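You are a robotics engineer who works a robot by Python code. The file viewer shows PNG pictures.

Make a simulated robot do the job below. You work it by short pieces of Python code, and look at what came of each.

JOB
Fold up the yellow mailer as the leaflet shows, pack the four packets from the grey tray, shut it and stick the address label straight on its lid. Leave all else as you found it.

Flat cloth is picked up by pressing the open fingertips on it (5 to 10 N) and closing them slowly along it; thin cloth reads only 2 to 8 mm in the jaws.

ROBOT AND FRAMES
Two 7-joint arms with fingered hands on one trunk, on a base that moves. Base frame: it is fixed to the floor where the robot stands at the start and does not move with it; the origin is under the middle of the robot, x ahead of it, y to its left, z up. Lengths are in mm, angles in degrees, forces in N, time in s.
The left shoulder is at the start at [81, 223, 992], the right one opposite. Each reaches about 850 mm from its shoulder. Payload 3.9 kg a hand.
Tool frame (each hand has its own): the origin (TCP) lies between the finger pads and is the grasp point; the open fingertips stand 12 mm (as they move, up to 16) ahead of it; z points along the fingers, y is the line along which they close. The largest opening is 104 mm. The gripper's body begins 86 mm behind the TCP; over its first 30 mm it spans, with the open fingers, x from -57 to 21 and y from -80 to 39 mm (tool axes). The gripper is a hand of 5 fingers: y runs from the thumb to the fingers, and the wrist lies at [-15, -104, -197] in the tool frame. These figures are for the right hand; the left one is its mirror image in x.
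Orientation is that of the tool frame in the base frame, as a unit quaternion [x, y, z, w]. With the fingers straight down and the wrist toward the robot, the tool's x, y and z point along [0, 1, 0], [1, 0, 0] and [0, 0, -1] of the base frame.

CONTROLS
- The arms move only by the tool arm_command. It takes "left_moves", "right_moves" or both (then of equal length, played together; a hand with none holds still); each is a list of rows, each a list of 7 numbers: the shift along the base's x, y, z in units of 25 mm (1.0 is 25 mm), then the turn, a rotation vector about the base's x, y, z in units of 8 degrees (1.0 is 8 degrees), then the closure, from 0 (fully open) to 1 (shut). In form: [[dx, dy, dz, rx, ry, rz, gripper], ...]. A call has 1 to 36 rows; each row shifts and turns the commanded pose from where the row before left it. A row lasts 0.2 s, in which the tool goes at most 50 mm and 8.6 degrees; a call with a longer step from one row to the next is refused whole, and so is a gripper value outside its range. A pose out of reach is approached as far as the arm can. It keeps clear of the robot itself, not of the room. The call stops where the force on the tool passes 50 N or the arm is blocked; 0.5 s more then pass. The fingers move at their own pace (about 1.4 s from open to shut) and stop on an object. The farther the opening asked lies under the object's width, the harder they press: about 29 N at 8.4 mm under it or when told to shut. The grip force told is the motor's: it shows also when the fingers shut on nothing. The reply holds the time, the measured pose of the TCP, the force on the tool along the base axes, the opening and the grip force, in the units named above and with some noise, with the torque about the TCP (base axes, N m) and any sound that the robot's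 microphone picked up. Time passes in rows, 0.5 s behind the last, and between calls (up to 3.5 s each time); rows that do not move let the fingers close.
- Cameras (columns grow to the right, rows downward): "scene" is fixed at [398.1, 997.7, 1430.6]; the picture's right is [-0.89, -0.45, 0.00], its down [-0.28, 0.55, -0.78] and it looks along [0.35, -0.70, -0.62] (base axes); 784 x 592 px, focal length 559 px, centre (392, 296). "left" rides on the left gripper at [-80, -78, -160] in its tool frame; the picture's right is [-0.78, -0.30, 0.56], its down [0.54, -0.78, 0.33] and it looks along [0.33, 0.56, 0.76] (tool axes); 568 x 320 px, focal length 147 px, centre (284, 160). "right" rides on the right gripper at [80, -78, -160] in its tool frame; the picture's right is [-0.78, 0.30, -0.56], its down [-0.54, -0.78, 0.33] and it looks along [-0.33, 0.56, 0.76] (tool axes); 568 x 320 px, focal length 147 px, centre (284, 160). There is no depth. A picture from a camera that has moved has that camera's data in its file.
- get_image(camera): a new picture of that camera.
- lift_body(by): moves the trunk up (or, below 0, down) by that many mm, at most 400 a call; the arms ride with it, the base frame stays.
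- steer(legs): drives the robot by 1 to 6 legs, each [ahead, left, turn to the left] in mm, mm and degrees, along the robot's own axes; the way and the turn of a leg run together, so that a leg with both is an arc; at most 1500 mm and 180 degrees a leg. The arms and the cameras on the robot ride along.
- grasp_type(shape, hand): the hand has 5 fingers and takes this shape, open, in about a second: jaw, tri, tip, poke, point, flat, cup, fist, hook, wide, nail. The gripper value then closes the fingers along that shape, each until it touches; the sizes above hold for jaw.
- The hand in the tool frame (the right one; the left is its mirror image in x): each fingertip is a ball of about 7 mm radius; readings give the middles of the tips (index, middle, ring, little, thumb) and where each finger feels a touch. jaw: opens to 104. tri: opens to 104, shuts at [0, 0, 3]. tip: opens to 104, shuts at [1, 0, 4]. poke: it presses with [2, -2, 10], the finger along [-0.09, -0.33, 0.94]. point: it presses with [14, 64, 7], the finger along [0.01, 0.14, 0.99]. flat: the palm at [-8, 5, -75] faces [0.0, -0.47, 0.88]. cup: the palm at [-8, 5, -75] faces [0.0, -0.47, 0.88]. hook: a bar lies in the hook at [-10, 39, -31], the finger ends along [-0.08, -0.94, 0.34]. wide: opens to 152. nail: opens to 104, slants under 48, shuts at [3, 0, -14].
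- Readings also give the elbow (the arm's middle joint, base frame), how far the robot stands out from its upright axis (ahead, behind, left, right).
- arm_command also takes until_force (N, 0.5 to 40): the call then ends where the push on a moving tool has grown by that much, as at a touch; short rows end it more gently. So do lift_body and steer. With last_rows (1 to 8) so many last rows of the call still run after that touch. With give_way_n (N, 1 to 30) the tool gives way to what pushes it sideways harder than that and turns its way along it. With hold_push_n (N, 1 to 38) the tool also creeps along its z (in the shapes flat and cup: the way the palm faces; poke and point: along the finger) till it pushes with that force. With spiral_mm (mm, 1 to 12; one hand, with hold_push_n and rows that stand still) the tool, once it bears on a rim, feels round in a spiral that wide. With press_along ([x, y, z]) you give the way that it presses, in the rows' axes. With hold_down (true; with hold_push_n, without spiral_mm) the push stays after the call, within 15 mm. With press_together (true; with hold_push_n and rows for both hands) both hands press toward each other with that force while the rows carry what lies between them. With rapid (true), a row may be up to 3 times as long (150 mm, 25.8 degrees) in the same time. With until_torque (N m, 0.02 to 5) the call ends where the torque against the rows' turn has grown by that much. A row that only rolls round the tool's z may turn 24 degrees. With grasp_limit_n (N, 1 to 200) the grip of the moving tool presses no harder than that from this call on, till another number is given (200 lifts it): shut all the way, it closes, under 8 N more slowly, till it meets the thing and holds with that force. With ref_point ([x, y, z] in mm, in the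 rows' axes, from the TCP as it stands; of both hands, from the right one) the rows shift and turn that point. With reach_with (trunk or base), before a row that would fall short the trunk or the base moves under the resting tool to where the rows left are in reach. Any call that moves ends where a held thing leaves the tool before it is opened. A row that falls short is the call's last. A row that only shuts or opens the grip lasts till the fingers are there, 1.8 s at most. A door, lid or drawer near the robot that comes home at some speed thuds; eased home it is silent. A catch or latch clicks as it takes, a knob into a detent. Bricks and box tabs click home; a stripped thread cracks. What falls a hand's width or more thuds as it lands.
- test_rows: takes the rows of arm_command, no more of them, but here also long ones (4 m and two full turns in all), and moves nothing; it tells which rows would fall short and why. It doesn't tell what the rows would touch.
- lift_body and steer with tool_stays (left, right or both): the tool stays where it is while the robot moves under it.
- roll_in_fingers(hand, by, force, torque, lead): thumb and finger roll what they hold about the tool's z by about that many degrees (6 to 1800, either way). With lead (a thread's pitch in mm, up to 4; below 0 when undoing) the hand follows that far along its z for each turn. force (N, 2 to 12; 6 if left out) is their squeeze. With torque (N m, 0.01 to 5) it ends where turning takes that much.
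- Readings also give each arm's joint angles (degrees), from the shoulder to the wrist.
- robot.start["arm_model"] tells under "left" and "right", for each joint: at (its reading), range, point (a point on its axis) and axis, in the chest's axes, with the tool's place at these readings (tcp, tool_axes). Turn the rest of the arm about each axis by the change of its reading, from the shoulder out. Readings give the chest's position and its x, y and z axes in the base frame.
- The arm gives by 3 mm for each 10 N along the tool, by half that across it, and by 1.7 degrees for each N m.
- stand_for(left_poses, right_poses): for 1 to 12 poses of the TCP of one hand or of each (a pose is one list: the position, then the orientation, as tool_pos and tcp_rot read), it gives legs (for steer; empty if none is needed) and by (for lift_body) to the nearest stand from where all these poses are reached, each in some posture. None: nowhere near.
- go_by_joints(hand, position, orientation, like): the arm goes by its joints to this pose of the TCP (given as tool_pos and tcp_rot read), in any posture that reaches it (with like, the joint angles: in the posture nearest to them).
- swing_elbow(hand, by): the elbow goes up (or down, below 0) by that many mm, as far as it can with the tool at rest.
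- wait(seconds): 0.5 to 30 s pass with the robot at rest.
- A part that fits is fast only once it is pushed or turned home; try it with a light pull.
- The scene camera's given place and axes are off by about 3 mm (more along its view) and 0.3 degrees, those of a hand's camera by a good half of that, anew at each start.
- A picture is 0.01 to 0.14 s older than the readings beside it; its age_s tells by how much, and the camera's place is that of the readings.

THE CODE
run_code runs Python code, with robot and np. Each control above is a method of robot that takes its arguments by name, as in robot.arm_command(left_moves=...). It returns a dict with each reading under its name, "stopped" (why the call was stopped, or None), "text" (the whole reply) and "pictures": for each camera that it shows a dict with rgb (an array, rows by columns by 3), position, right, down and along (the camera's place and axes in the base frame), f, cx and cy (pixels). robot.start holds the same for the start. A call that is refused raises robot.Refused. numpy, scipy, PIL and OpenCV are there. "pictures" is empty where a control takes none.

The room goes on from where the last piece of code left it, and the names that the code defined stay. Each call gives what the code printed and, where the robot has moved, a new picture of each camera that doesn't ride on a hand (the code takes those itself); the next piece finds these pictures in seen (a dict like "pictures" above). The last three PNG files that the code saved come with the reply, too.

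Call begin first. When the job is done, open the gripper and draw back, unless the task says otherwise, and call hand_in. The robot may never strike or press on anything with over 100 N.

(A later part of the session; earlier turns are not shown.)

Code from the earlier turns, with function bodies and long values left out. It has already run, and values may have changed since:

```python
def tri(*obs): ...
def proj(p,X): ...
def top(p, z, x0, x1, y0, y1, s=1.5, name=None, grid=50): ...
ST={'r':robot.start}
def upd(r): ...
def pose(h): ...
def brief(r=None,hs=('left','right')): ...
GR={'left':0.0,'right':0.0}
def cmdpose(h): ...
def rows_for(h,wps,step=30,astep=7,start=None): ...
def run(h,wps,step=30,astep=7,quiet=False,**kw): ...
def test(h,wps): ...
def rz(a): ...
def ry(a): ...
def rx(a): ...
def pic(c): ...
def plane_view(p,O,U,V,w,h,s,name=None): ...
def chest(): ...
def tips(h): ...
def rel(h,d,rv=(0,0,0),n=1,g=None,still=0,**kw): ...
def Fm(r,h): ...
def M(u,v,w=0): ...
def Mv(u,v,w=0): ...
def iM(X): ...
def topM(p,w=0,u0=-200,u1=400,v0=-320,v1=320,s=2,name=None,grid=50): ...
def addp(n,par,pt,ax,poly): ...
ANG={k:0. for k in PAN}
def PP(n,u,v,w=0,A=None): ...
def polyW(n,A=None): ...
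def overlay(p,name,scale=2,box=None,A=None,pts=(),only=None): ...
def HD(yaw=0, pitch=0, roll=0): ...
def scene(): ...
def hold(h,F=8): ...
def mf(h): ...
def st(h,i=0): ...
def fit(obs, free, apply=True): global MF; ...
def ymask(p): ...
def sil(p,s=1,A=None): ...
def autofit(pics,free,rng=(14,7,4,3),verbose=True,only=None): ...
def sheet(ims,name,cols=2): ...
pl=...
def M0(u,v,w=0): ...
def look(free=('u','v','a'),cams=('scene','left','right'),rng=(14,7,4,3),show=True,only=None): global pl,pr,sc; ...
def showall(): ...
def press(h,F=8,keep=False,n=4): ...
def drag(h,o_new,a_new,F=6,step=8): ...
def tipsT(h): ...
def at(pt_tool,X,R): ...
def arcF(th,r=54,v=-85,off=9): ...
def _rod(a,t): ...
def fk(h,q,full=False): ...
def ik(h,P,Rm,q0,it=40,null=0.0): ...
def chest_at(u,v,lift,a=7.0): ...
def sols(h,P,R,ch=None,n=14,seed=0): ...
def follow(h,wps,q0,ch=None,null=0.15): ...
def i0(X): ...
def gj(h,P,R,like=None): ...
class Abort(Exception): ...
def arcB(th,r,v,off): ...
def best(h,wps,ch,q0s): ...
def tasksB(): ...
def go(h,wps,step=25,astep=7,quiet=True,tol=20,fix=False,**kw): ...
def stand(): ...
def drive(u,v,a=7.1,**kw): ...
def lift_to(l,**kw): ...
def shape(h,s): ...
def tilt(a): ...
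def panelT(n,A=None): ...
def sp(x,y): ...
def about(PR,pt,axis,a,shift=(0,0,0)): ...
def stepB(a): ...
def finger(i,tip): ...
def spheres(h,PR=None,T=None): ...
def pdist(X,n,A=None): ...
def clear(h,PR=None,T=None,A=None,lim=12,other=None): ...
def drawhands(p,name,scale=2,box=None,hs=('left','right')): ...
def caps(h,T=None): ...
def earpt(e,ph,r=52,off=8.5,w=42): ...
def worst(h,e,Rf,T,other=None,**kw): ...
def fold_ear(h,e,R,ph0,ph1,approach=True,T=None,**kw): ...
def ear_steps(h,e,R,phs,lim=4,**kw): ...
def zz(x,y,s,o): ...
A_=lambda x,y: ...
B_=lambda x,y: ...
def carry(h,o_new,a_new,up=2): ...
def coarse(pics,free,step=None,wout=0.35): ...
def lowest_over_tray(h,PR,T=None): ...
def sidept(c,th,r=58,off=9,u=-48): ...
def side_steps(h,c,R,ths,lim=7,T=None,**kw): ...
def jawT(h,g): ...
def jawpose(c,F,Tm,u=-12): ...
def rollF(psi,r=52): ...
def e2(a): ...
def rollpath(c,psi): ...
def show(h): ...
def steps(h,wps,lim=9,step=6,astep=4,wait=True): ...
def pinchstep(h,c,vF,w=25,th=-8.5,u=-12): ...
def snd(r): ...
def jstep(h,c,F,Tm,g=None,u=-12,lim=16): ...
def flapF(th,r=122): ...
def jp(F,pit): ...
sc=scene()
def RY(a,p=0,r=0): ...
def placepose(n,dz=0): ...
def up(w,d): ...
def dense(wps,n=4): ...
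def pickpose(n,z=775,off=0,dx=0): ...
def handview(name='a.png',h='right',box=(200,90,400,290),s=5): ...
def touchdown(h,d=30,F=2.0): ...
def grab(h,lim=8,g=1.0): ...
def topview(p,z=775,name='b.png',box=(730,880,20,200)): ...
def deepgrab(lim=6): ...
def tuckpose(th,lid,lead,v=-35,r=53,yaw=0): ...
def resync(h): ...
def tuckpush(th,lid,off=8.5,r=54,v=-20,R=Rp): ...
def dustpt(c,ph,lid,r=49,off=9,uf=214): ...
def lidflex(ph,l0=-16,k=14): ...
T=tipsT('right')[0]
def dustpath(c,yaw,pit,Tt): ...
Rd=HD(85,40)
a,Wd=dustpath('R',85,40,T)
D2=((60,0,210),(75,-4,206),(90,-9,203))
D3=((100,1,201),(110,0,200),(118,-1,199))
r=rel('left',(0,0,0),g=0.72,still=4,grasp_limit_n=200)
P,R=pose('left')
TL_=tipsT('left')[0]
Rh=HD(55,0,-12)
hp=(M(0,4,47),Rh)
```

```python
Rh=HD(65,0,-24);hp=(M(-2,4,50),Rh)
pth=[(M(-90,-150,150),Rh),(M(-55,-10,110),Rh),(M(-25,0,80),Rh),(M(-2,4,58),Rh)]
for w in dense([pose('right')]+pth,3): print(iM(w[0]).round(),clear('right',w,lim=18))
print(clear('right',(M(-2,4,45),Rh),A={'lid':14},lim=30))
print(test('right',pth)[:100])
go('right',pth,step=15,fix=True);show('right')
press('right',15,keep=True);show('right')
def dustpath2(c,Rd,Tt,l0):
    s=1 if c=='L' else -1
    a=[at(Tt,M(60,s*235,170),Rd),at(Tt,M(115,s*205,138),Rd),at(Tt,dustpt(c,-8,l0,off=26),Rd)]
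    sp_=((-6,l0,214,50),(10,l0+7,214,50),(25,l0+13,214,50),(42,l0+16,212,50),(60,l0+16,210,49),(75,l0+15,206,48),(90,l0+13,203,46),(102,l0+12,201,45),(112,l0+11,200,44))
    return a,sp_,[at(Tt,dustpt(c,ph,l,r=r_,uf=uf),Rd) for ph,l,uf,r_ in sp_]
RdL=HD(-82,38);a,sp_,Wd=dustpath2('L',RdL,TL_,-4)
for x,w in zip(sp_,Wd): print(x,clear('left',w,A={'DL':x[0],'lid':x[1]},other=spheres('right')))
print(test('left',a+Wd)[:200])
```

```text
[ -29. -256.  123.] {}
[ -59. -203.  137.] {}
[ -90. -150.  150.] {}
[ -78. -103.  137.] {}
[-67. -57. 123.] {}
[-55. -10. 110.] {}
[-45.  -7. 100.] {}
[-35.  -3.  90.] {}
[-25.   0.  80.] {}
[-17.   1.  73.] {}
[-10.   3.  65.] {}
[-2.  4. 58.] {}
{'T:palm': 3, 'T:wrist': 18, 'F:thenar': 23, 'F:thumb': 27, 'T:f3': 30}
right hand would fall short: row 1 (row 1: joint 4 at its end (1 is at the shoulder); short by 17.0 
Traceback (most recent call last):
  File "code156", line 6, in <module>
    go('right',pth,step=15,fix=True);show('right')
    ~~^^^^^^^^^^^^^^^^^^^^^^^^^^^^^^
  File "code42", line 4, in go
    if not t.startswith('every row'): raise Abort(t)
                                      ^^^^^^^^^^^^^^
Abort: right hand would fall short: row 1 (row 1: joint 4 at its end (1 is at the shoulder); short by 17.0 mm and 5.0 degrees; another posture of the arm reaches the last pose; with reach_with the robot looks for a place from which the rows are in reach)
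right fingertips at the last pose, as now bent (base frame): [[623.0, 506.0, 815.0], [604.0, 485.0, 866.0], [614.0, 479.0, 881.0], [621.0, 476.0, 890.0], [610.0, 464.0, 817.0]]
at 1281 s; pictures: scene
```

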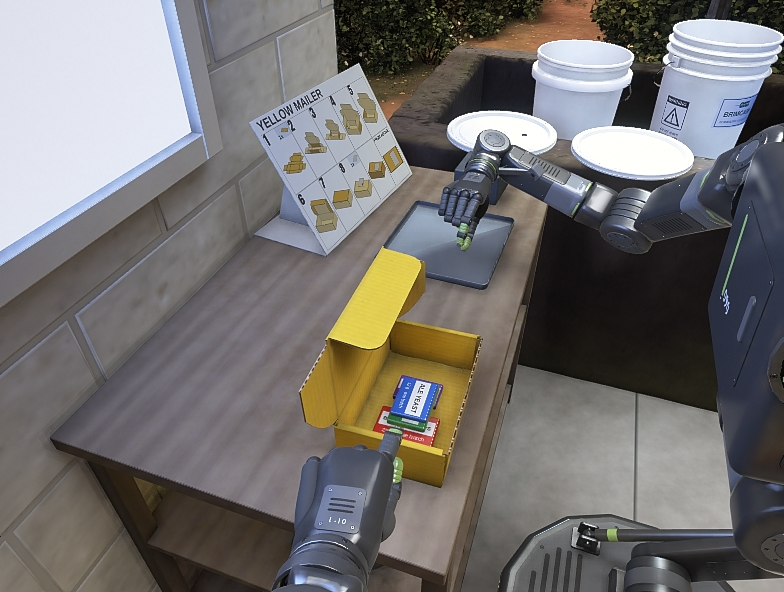

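```python
drive(-525,70)
Rh=HD(70,0,-24)
pth=[(M(-62,-150,125),HD(82,10,-15)),(M(-52,-10,108),Rh),(M(-25,0,80),Rh),(M(-2,4,58),Rh)]
for w in dense([pose('right')]+pth,3): print(clear('right',w,lim=15),end=' ')
go('right',pth,step=15,fix=True);show('right')
press('right',15,keep=True);show('right')
def dustpath2(c,Rd,Tt,l0):
    s=1 if c=='L' else -1
    a=[at(Tt,M(60,s*235,170),Rd),at(Tt,M(115,s*205,138),Rd),at(Tt,dustpt(c,-8,l0,off=26),Rd)]
    sp_=((-6,l0,214,50),(10,l0+7,214,50),(25,l0+13,214,50),(42,l0+16,212,50),(60,l0+16,210,49),(75,l0+15,206,48),(90,l0+13,203,46),(102,l0+12,201,45),(112,l0+11,200,44))
    return a,sp_,[at(Tt,dustpt(c,ph,l,r=r_,uf=uf),Rd) for ph,l,uf,r_ in sp_]
RdL=HD(-82,38);a,sp_,Wd=dustpath2('L',RdL,TL_,-4)
for x,w in zip(sp_,Wd): print(x,clear('left',w,A={'DL':x[0],'lid':x[1]},other=spheres('right')))
print(test('left',a+Wd)[:200])
```

```text
stand (array([-519. ,   70.1]), 7.3, [-225.0, 166.0]) None
{} {} {} {} {} {} {} {} {} {} {} {} idx [10. 25. 55.] ring [ -3.  -3. 120.] th [ -7. -18.  55.] F [ 0.1 -0.9  0.6] touch [] [] 
right tip [ 3.1 17.8 41.3] tcp [-0.7  6.1 43.1] F [ 0.6  0.4 10.7] touch [[3.7, 11.9, 9.7], None, None, None, [3.9, -12.2, 9.7]] stop  {}
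idx [ 3. 18. 41.] ring [ -6.  -1. 108.] th [-5. -3. 43.] F [ 0.6  0.4 10.7] touch [0, 4] [] 
(-6, -4, 214, 50) {'DL:f0': -5, 'DL:t0': -4, 'hands:t0/f3': 136}
(10, 3, 214, 50) {'DL:t0': 0, 'DL:f0': 1, 'hands:t0/palm': 127}
(25, 9, 214, 50) {'DL:t0': 0, 'DL:f0': 7, 'hands:t0/f1': 117}
(42, 12, 212, 50) {'DL:t0': -1, 'DL:f0': 11, 'hands:t0/f1': 104}
(60, 12, 210, 49) {'DL:t0': -1, 'hands:t0/f1': 90}
(75, 11, 206, 48) {'DL:t0': -1, 'hands:t0/f1': 77}
(90, 9, 203, 46) {'DL:t0': -1, 'hands:t0/f1': 66}
(102, 8, 201, 45) {'DL:t0': -1, 'hands:t0/f1': 57}
(112, 7, 200, 44) {'DL:t0': -1, 'hands:t0/f1': 52}
every row is in reach
left fingertips at the last pose, as now bent (base frame): [[630.0, 582.0, 884.0], [626.0, 677.0, 887.0], [639.0, 684.0, 889.0], [649.0, 692.0, 892.0], [614.0, 621.0, 886.0]]
at 1291 s; pictures: scene
```

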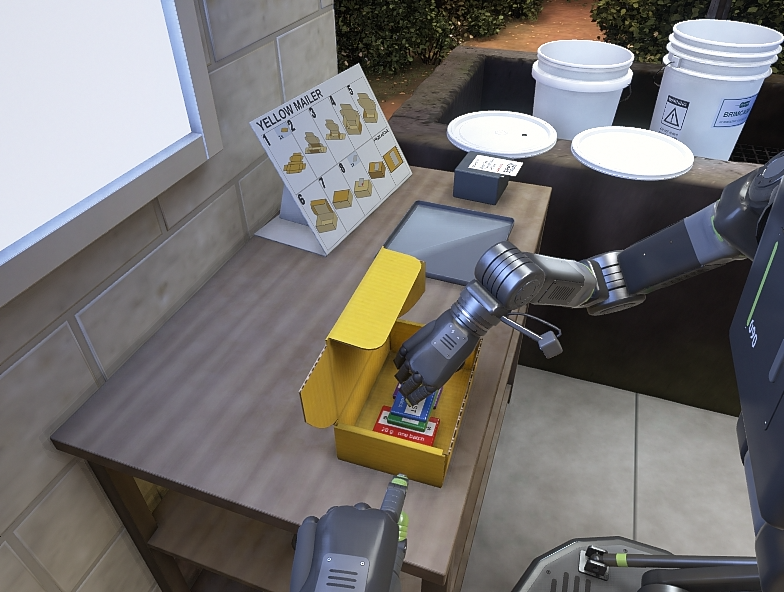

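```python
r=upd(robot.arm_command(right_moves=[[0,0,0,0,0,0,GR['right']]]*6,hold_push_n=14,press_along=[0,0,-1],hold_down=True));show('right')
go('left',a,step=15,fix=True);show('left')
steps('left',Wd[:5],lim=6,step=5)
ANG['DL']=55;ANG['lid']=12
look(('lid','DL','T'),cams=('scene','left','right'),rng=(20,14,7,4));show('right')
```

```text
idx [ 2. 17. 42.] ring [ -6.  -3. 106.] th [ -6. -13.  43.] F [-1.1 -0.1 14.1] touch [0, 4] [] 
idx [114. 148. 138.] ring [139. 246. 142.] th [103. 189. 140.] F [-0.3 -0.1 -0.3] touch [] [] 
idx [ 96. 154. 137.] ring [121. 253. 142.] th [ 86. 195. 139.] F [ 0.5 -0.2  0.4] touch [0] [] 
idx [ 74. 156. 138.] ring [ 98. 255. 143.] th [ 63. 197. 141.] F [ 1.2  0.3 -0.7] touch [0] [] 
idx [ 54. 155. 138.] ring [ 78. 253. 142.] th [ 43. 196. 139.] F [ 2.4  0.  -0.6] touch [0] [] 
idx [ 36. 149. 133.] ring [ 61. 248. 137.] th [ 26. 190. 134.] F [2.2 1.4 0.2] touch [0] [] 
idx [ 27. 138. 129.] ring [ 51. 236. 134.] th [ 16. 179. 132.] F [1.2 1.8 0.5] touch [0] [] 
fit o [-60.7  43.6   0. ] a 9.1 {'lid': 12.5, 'DL': 55.0, 'T': 98.0} n 538 med 1.21
idx [ 4. 17. 43.] ring [ -5.  -4. 106.] th [ -7. -16.  42.] F [-1.6 -0.6 13.7] touch [0, 4] []
at 1305 s; pictures: scene, a.png, b.png, c.png
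```

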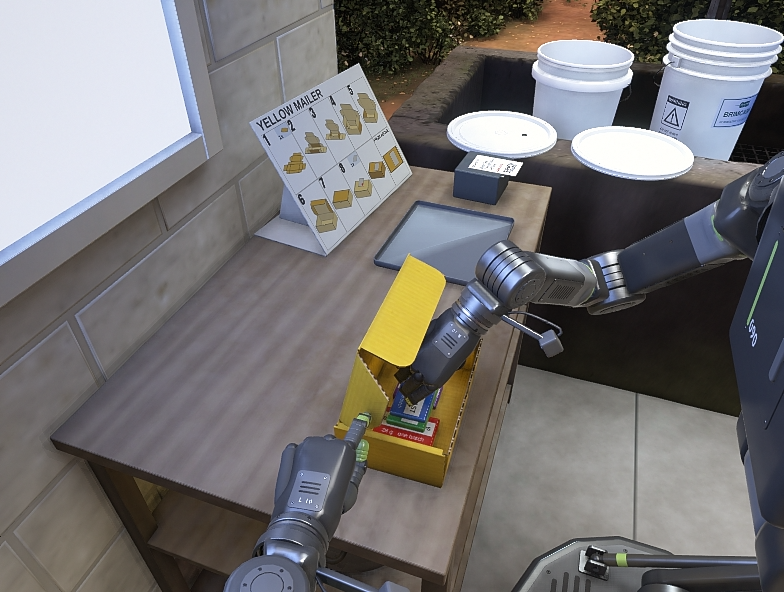

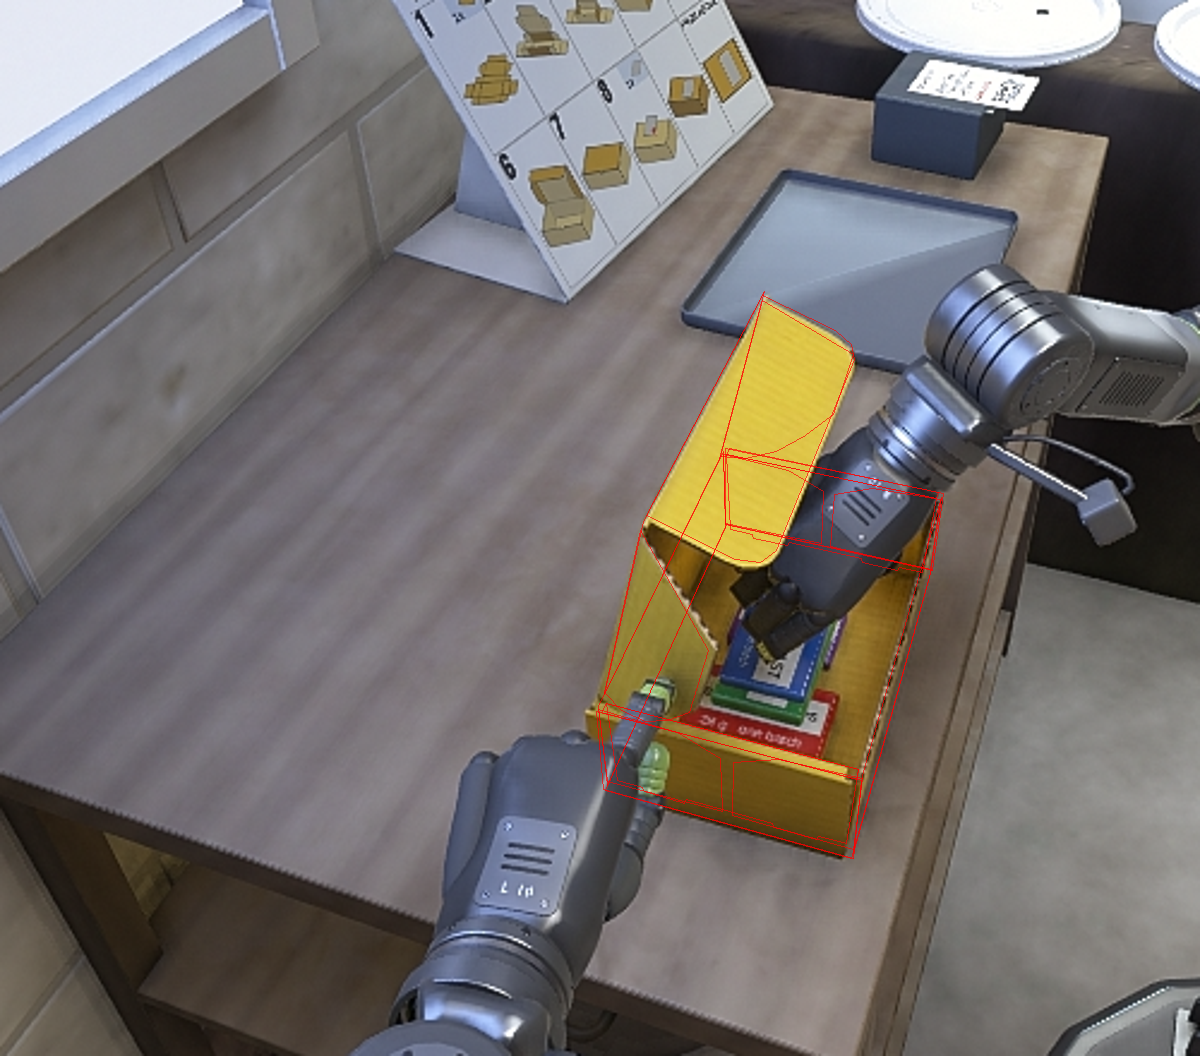

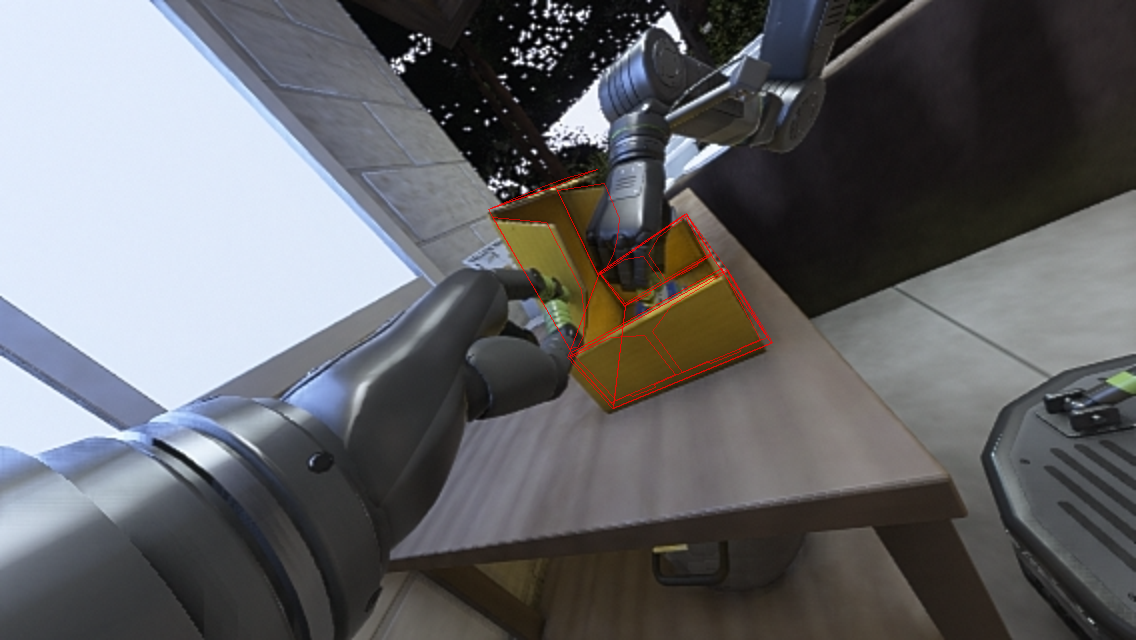

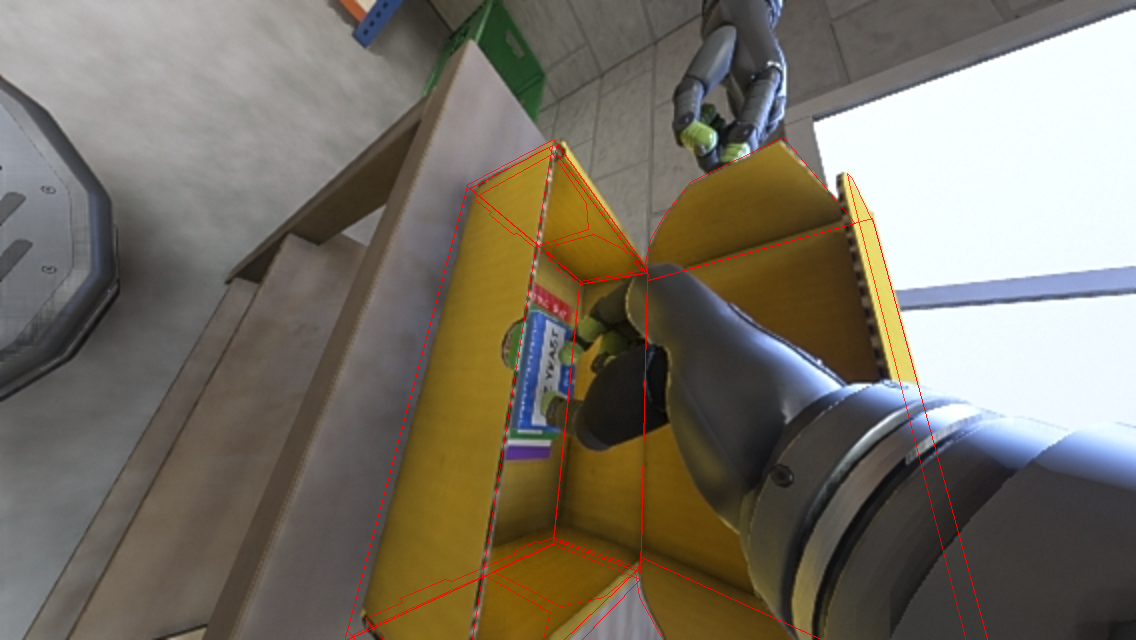

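```python
steps('left',Wd[5:]+[at(TL_,dustpt('L',121,6,r=44,uf=200),RdL)],lim=6,step=4)
ANG['DL']=119;ANG['lid']=7
look(('lid','DL','T'),cams=('scene','left','right'),rng=(14,7,4),show=False)
go('left',[at(TL_,dustpt('L',90,6,r=44,uf=200),RdL),at(TL_,M(20,190,140),RdL),at(TL_,M(-30,240,150),RdL)],step=8)
ANG['DL']=85;ANG['lid']=5
look(('lid','DL','DR','T'),cams=('scene','left','right'),rng=(14,7,4))
```

```text
idx [ 22. 126. 122.] ring [ 47. 225. 127.] th [ 12. 167. 124.] F [0.6 1.6 0.8] touch [0] [] 
idx [ 20. 117. 123.] ring [ 46. 215. 127.] th [ 10. 157. 125.] F [0.3 1.5 0.4] touch [0] [] 
idx [ 25. 104. 120.] ring [ 49. 202. 125.] th [ 13. 145. 123.] F [-0.3  2.2  0.6] touch [0] [] 
idx [ 27.  97. 122.] ring [ 51. 196. 126.] th [ 16. 138. 123.] F [-0.2  1.8  0.6] touch [0] [] 
idx [ 30.  89. 124.] ring [ 54. 188. 128.] th [ 19. 130. 125.] F [-0.8  2.   0. ] touch [0] [] 
fit o [-60.7  43.6   0. ] a 9.1 {'lid': 0.8, 'DL': 115.0, 'T': 100.0} n 462 med 1.43
fit o [-60.7  43.6   0. ] a 9.1 {'lid': -0.7, 'DL': 79.5, 'DR': 78.2, 'T': 99.9} n 584 med 1.26
at 1319 s; pictures: scene, a.png, b.png, c.png
```

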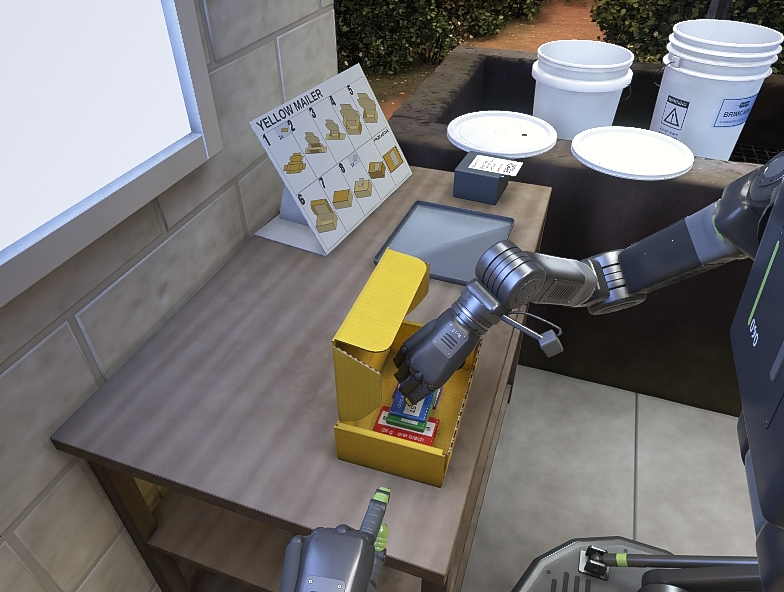

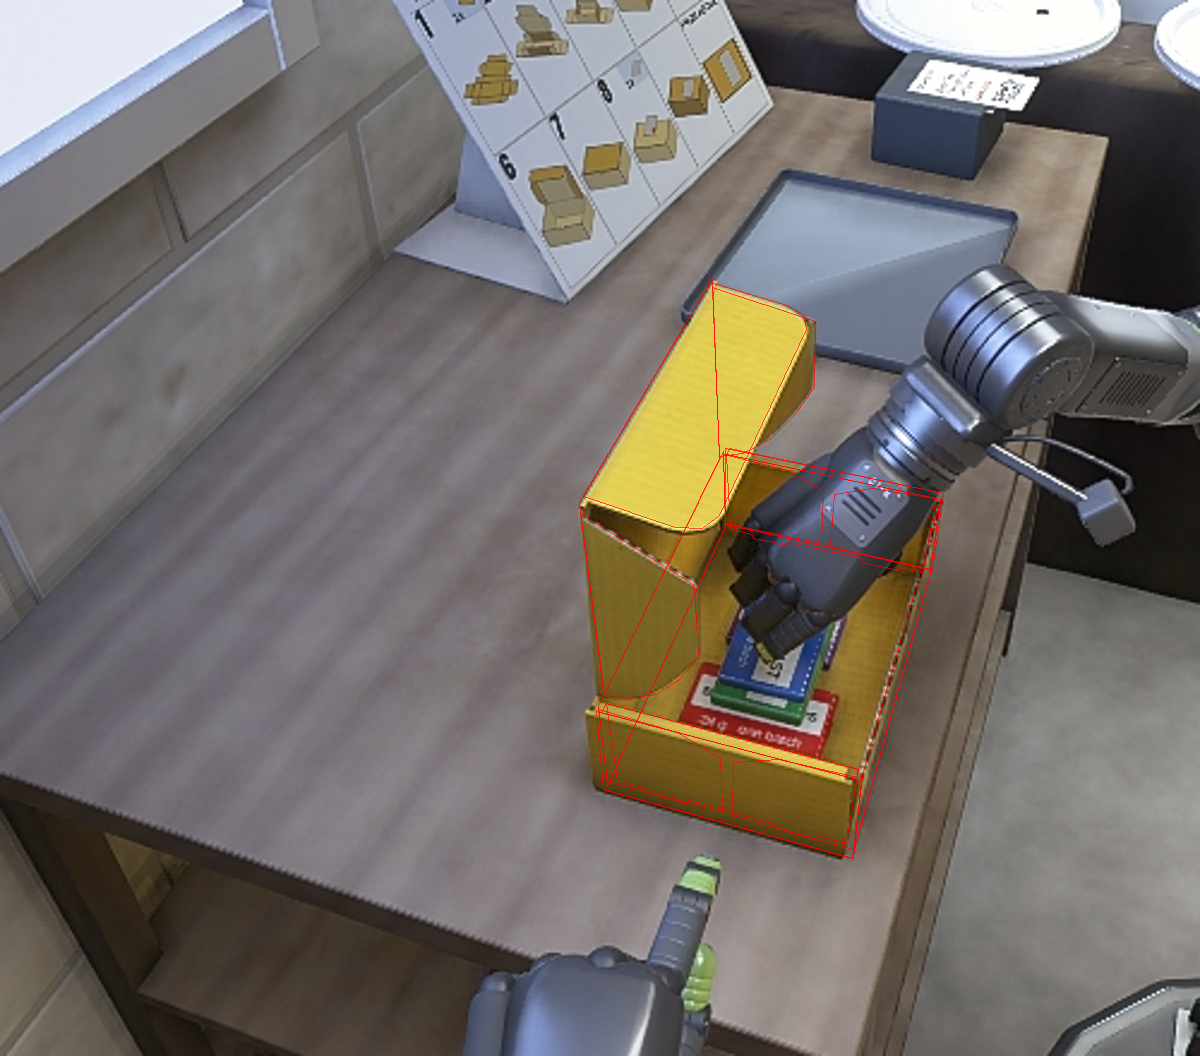

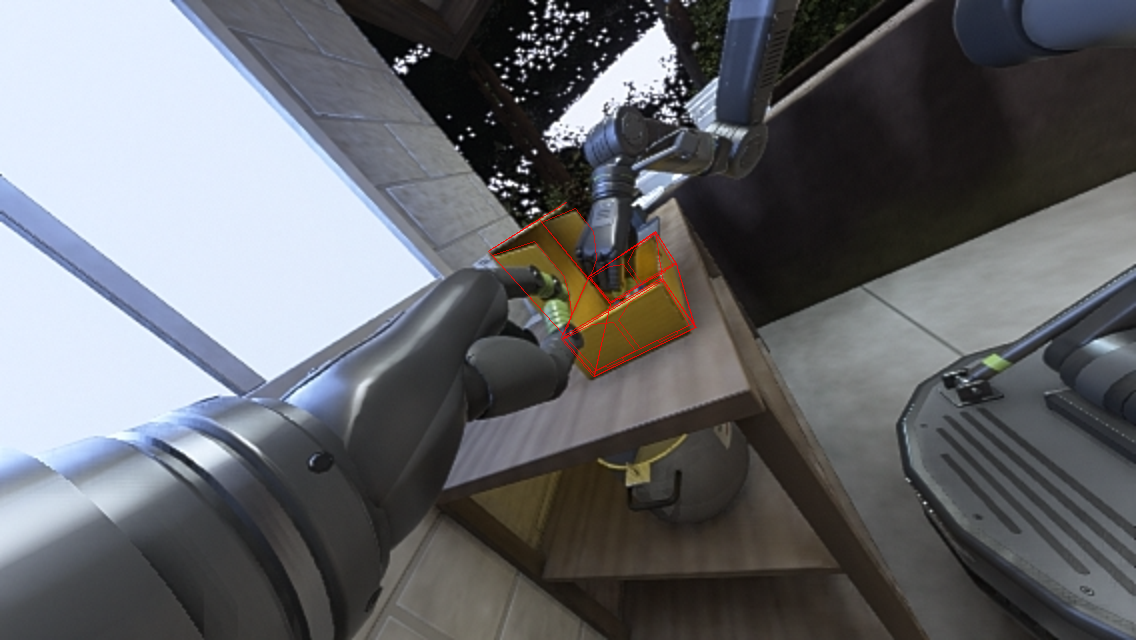

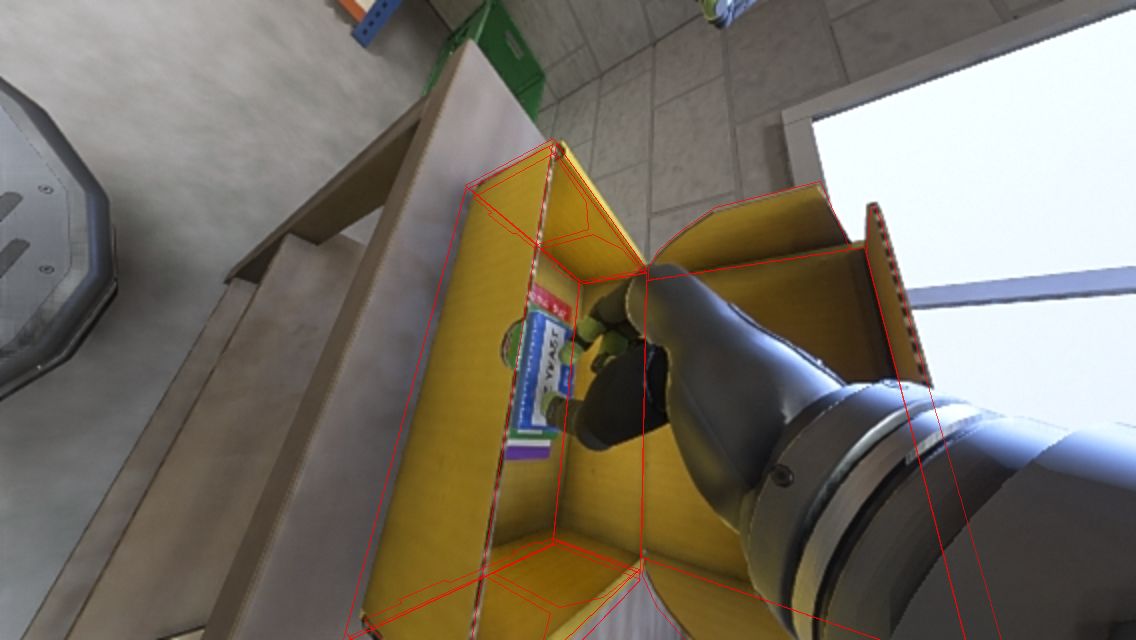

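```python
go('left',[at(TL_,M(25,170,135),RdL),at(TL_,dustpt('L',80,0,r=46,uf=202,off=14),RdL)],step=12,fix=True)
steps('left',[at(TL_,dustpt('L',ph,0,r=46,uf=202),RdL) for ph in (100,118,128)],lim=6,step=4)
upd(robot.wait(seconds=1.5))
ANG['DL']=126;ANG['lid']=0
look(('lid','DL','T'),cams=('scene','left','right'),rng=(14,7,4),show=False)
go('left',[at(TL_,dustpt('L',95,0,r=46,uf=202),RdL),at(TL_,M(20,180,140),RdL),at(TL_,M(-30,220,150),RdL)],step=8)
ANG['DL']=88
look(('lid','DL','DR','T'),cams=('scene','left','right'),rng=(14,7,4))
```

```text
idx [ 31. 107. 127.] ring [ 56. 204. 132.] th [ 21. 147. 129.] F [0.4 0.9 0.1] touch [0] [] 
idx [ 32.  93. 132.] ring [ 57. 192. 136.] th [ 21. 134. 134.] F [-0.1  1.4 -1.1] touch [0] [] 
idx [ 32.  82. 128.] ring [ 58. 181. 132.] th [ 22. 123. 129.] F [-0.8  1.7  0.5] touch [0] [] 
fit o [-60.7  43.6   0. ] a 9.1 {'lid': -1.0, 'DL': 114.4, 'T': 99.9} n 450 med 1.61
fit o [-60.7  43.6   0. ] a 9.1 {'lid': -1.7, 'DL': 95.3, 'DR': 78.0, 'T': 100.3} n 578 med 0.92
at 1334 s; pictures: scene, a.png, b.png, c.png
```

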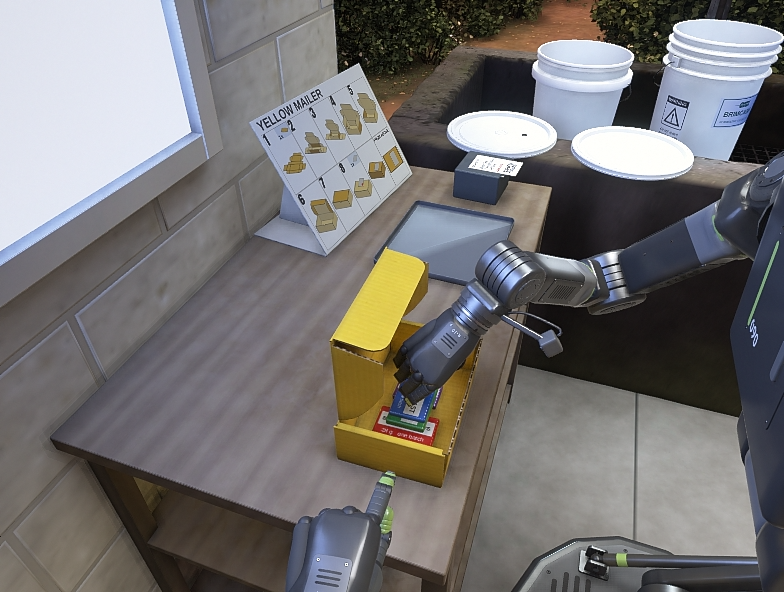

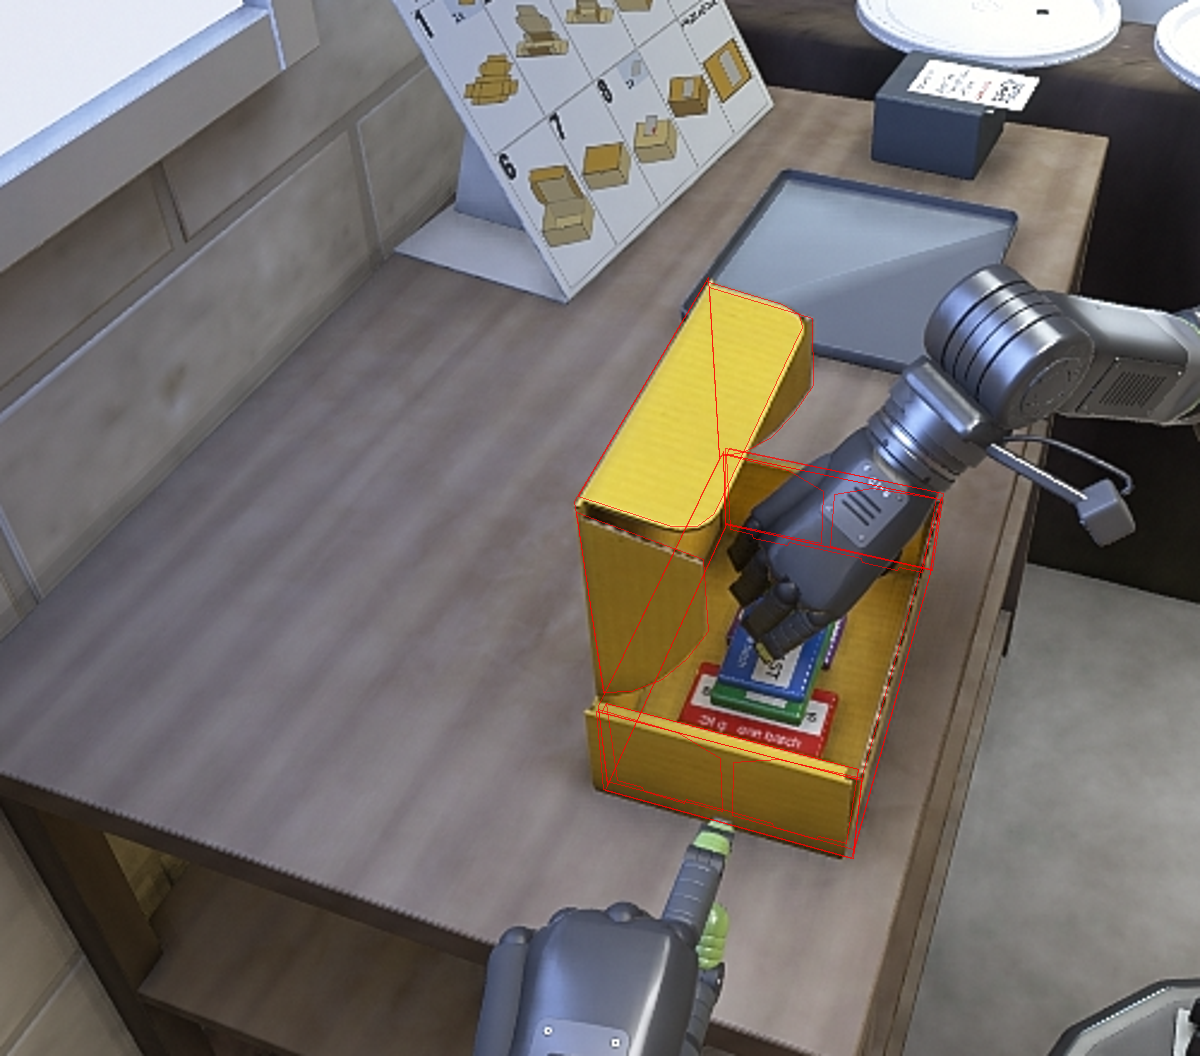

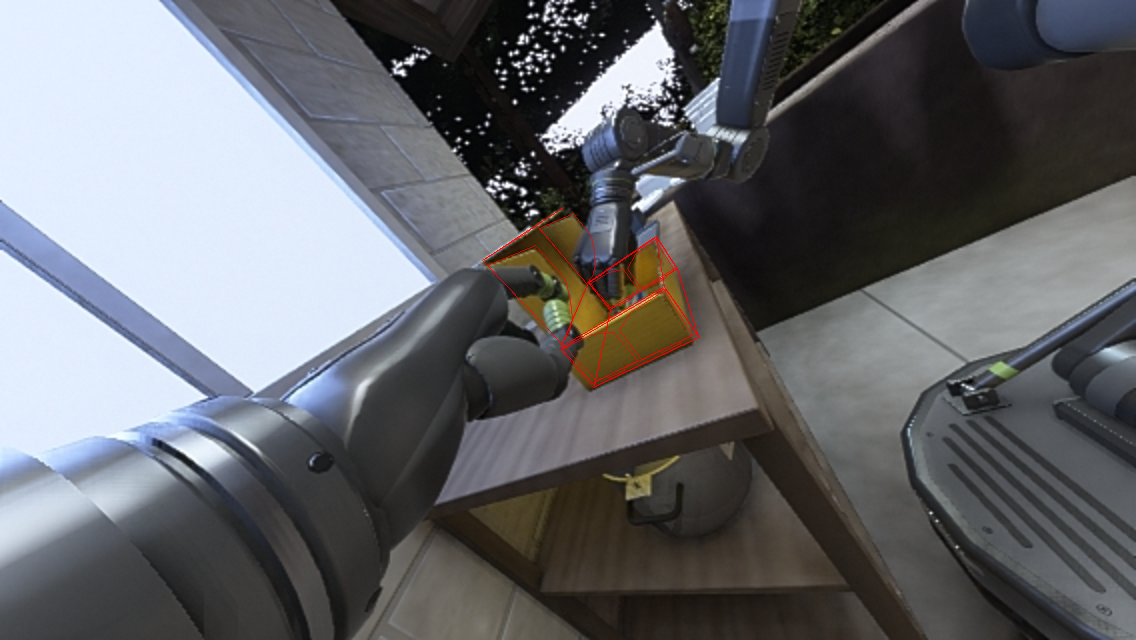

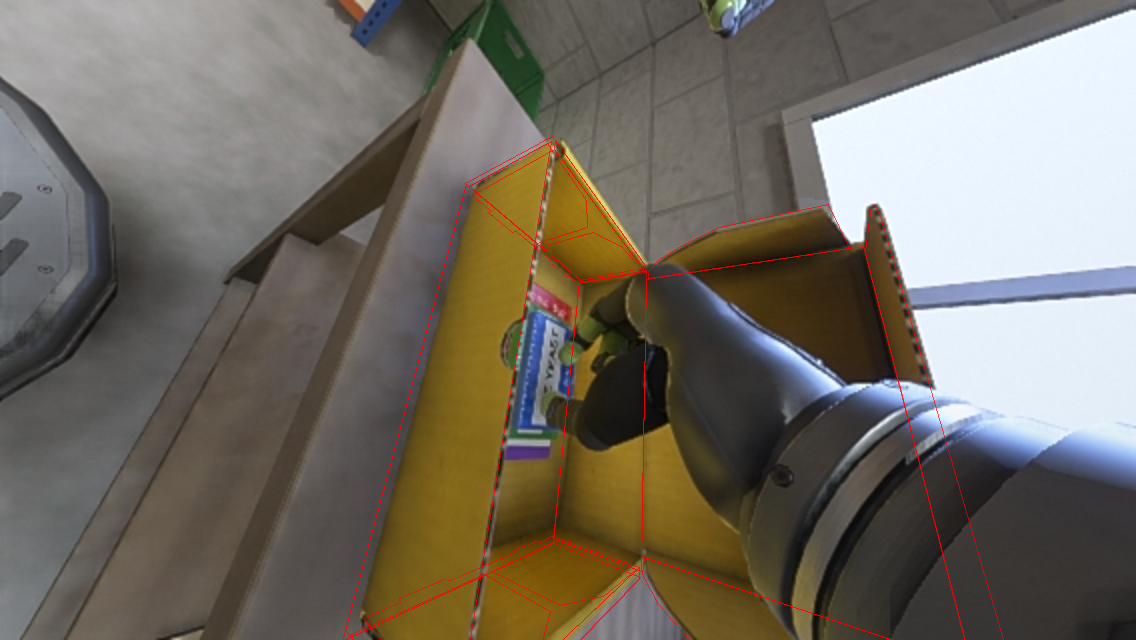

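```python
Rhl=HD(-85,8)
wp=at(TL_,M(-42,117,92),Rhl)
print(clear('left',wp,other=spheres('right'),lim=20),test('left',[up(wp,40),wp])[:60])
go('left',[up(wp,40),wp],step=15,fix=True);show('left')
run('left',[(pose('left')[0]+[0,0,-22],None)],step=3,until_force=2.0,quiet=True);show('left')
r=upd(robot.arm_command(left_moves=[[0,0,0,0,0,0,GR['left']]]*7,hold_push_n=11,press_along=[0,0,-1],hold_down=True));show('left')
def touchM(h,i=0):
    P,R=pose(h);t=ST['r'].get(h+'_touch');return None if not t or not t[i] else iM(P+R.apply(t[i])).round(1)
print(touchM('left'),iM(tips('left')[0]))
```

```text
{'PL:t0': 10, 'SL:t0': 11, 'IL:t0': 13, 'eFL:t0': 16, 'hands:t0/f0': 60} every row is in reach
left fingertips at the last pose, as n
idx [-42. 117.  91.] ring [-11. 199. 142.] th [-49. 151. 113.] F [0.6 0.7 0.8] touch [] [] 
idx [-40. 116.  78.] ring [ -9. 199. 129.] th [-48. 152. 100.] F [0.4 0.6 1.9] touch [0] [] 
idx [-40. 115.  75.] ring [-10. 200. 125.] th [-49. 151.  98.] F [-0.1  1.7  7.7] touch [0] [] 
[-41.1 113.7  72.3] [-40.5 115.2  75.5]
at 1340 s; pictures: scene
```

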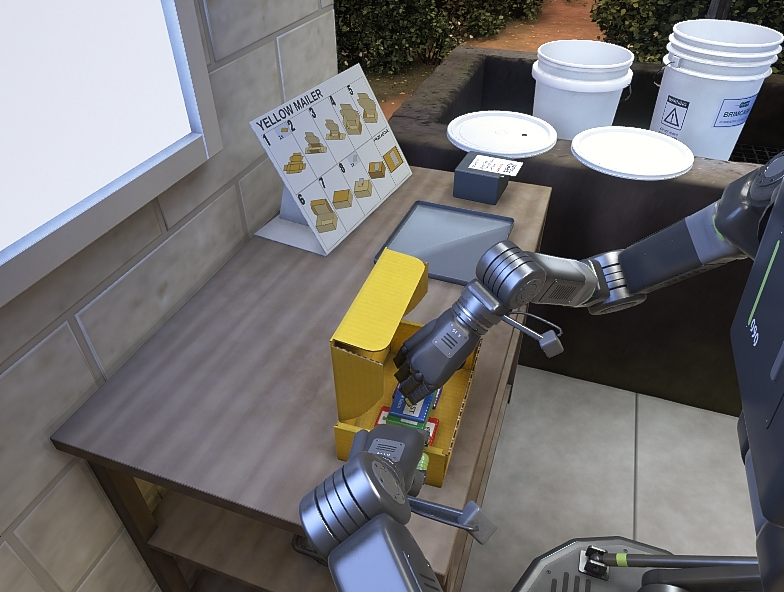

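```python
r=upd(robot.arm_command(left_moves=[[0,0,0,0,0,0,GR['left']]]*6,hold_push_n=11,press_along=[0,0,-1],hold_down=True));show('left');print(touchM('left'))
P,R=pose('right')
try: go('right',[(P+[0,0,18],R)],step=6,tol=25)
except Abort as e: print(e)
go('right',[(M(-8,4,66),Rh)]+pth[::-1][1:],step=12)
go('right',[(M(-30,-250,130),HD(80,35))],step=15)
shape('right','point');rel('right',(0,0,0),g=0,still=2);TR_=tipsT('right')[0]
RdR=HD(78,38)
wps=[at(TR_,M(25,-165,135),RdR),at(TR_,dustpt('R',78,0,r=46,uf=202,off=14),RdR)]
W3=[at(TR_,dustpt('R',ph,0,r=46,uf=202),RdR) for ph in (100,116,126)]
print(test('right',wps+W3)[:200])
go('right',wps,step=12,fix=True)
steps('right',W3,lim=6,step=4);upd(robot.wait(seconds=1));show('left')
go('right',[at(TR_,dustpt('R',95,0,r=46,uf=202),RdR),at(TR_,M(20,-180,140),RdR),at(TR_,M(-20,-210,170),RdR)],step=8)
ANG['DR']=90
look(('u','v','a','lid','DL','DR','T'),cams=('scene','left','right'),rng=(14,7,4))
```

```text
idx [-41. 116.  76.] ring [-10. 199. 125.] th [-49. 151.  98.] F [ 0.3  1.2 10.7] touch [0] [] 
[-41.2 113.6  71.9]
every row is in reach
right fingertips at the last pose, as now bent (base frame): [[665.0, 405.0, 890.0], [685.0, 313.0, 894.0], [699.0, 307.0, 896.0], [711.0, 304.0, 899.0], [659.0, 364.0, 892.0]]
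idx [  28. -106.  129.] ring [  46. -208.  133.] th [  15. -146.  131.] F [ 0.4 -0.9 -0.3] touch [0] [] 
idx [ 33. -95. 128.] ring [  50. -196.  133.] th [  19. -134.  131.] F [-0.3 -1.8  0.1] touch [0] [] 
idx [ 31. -84. 129.] ring [  50. -186.  134.] th [  19. -124.  132.] F [-0.1 -1.7  0.2] touch [0] [] 
idx [-41. 113.  76.] ring [ -9. 198. 125.] th [-48. 150.  98.] F [-0.1  2.1 11.6] touch [0] [] 
fit o [-52.2  49.2   0. ] a 11.8 {'lid': 0.6, 'DL': 94.1, 'DR': 90.6, 'T': 87.4} n 692 med 0.93
at 1367 s; pictures: scene, a.png, b.png, c.png
```

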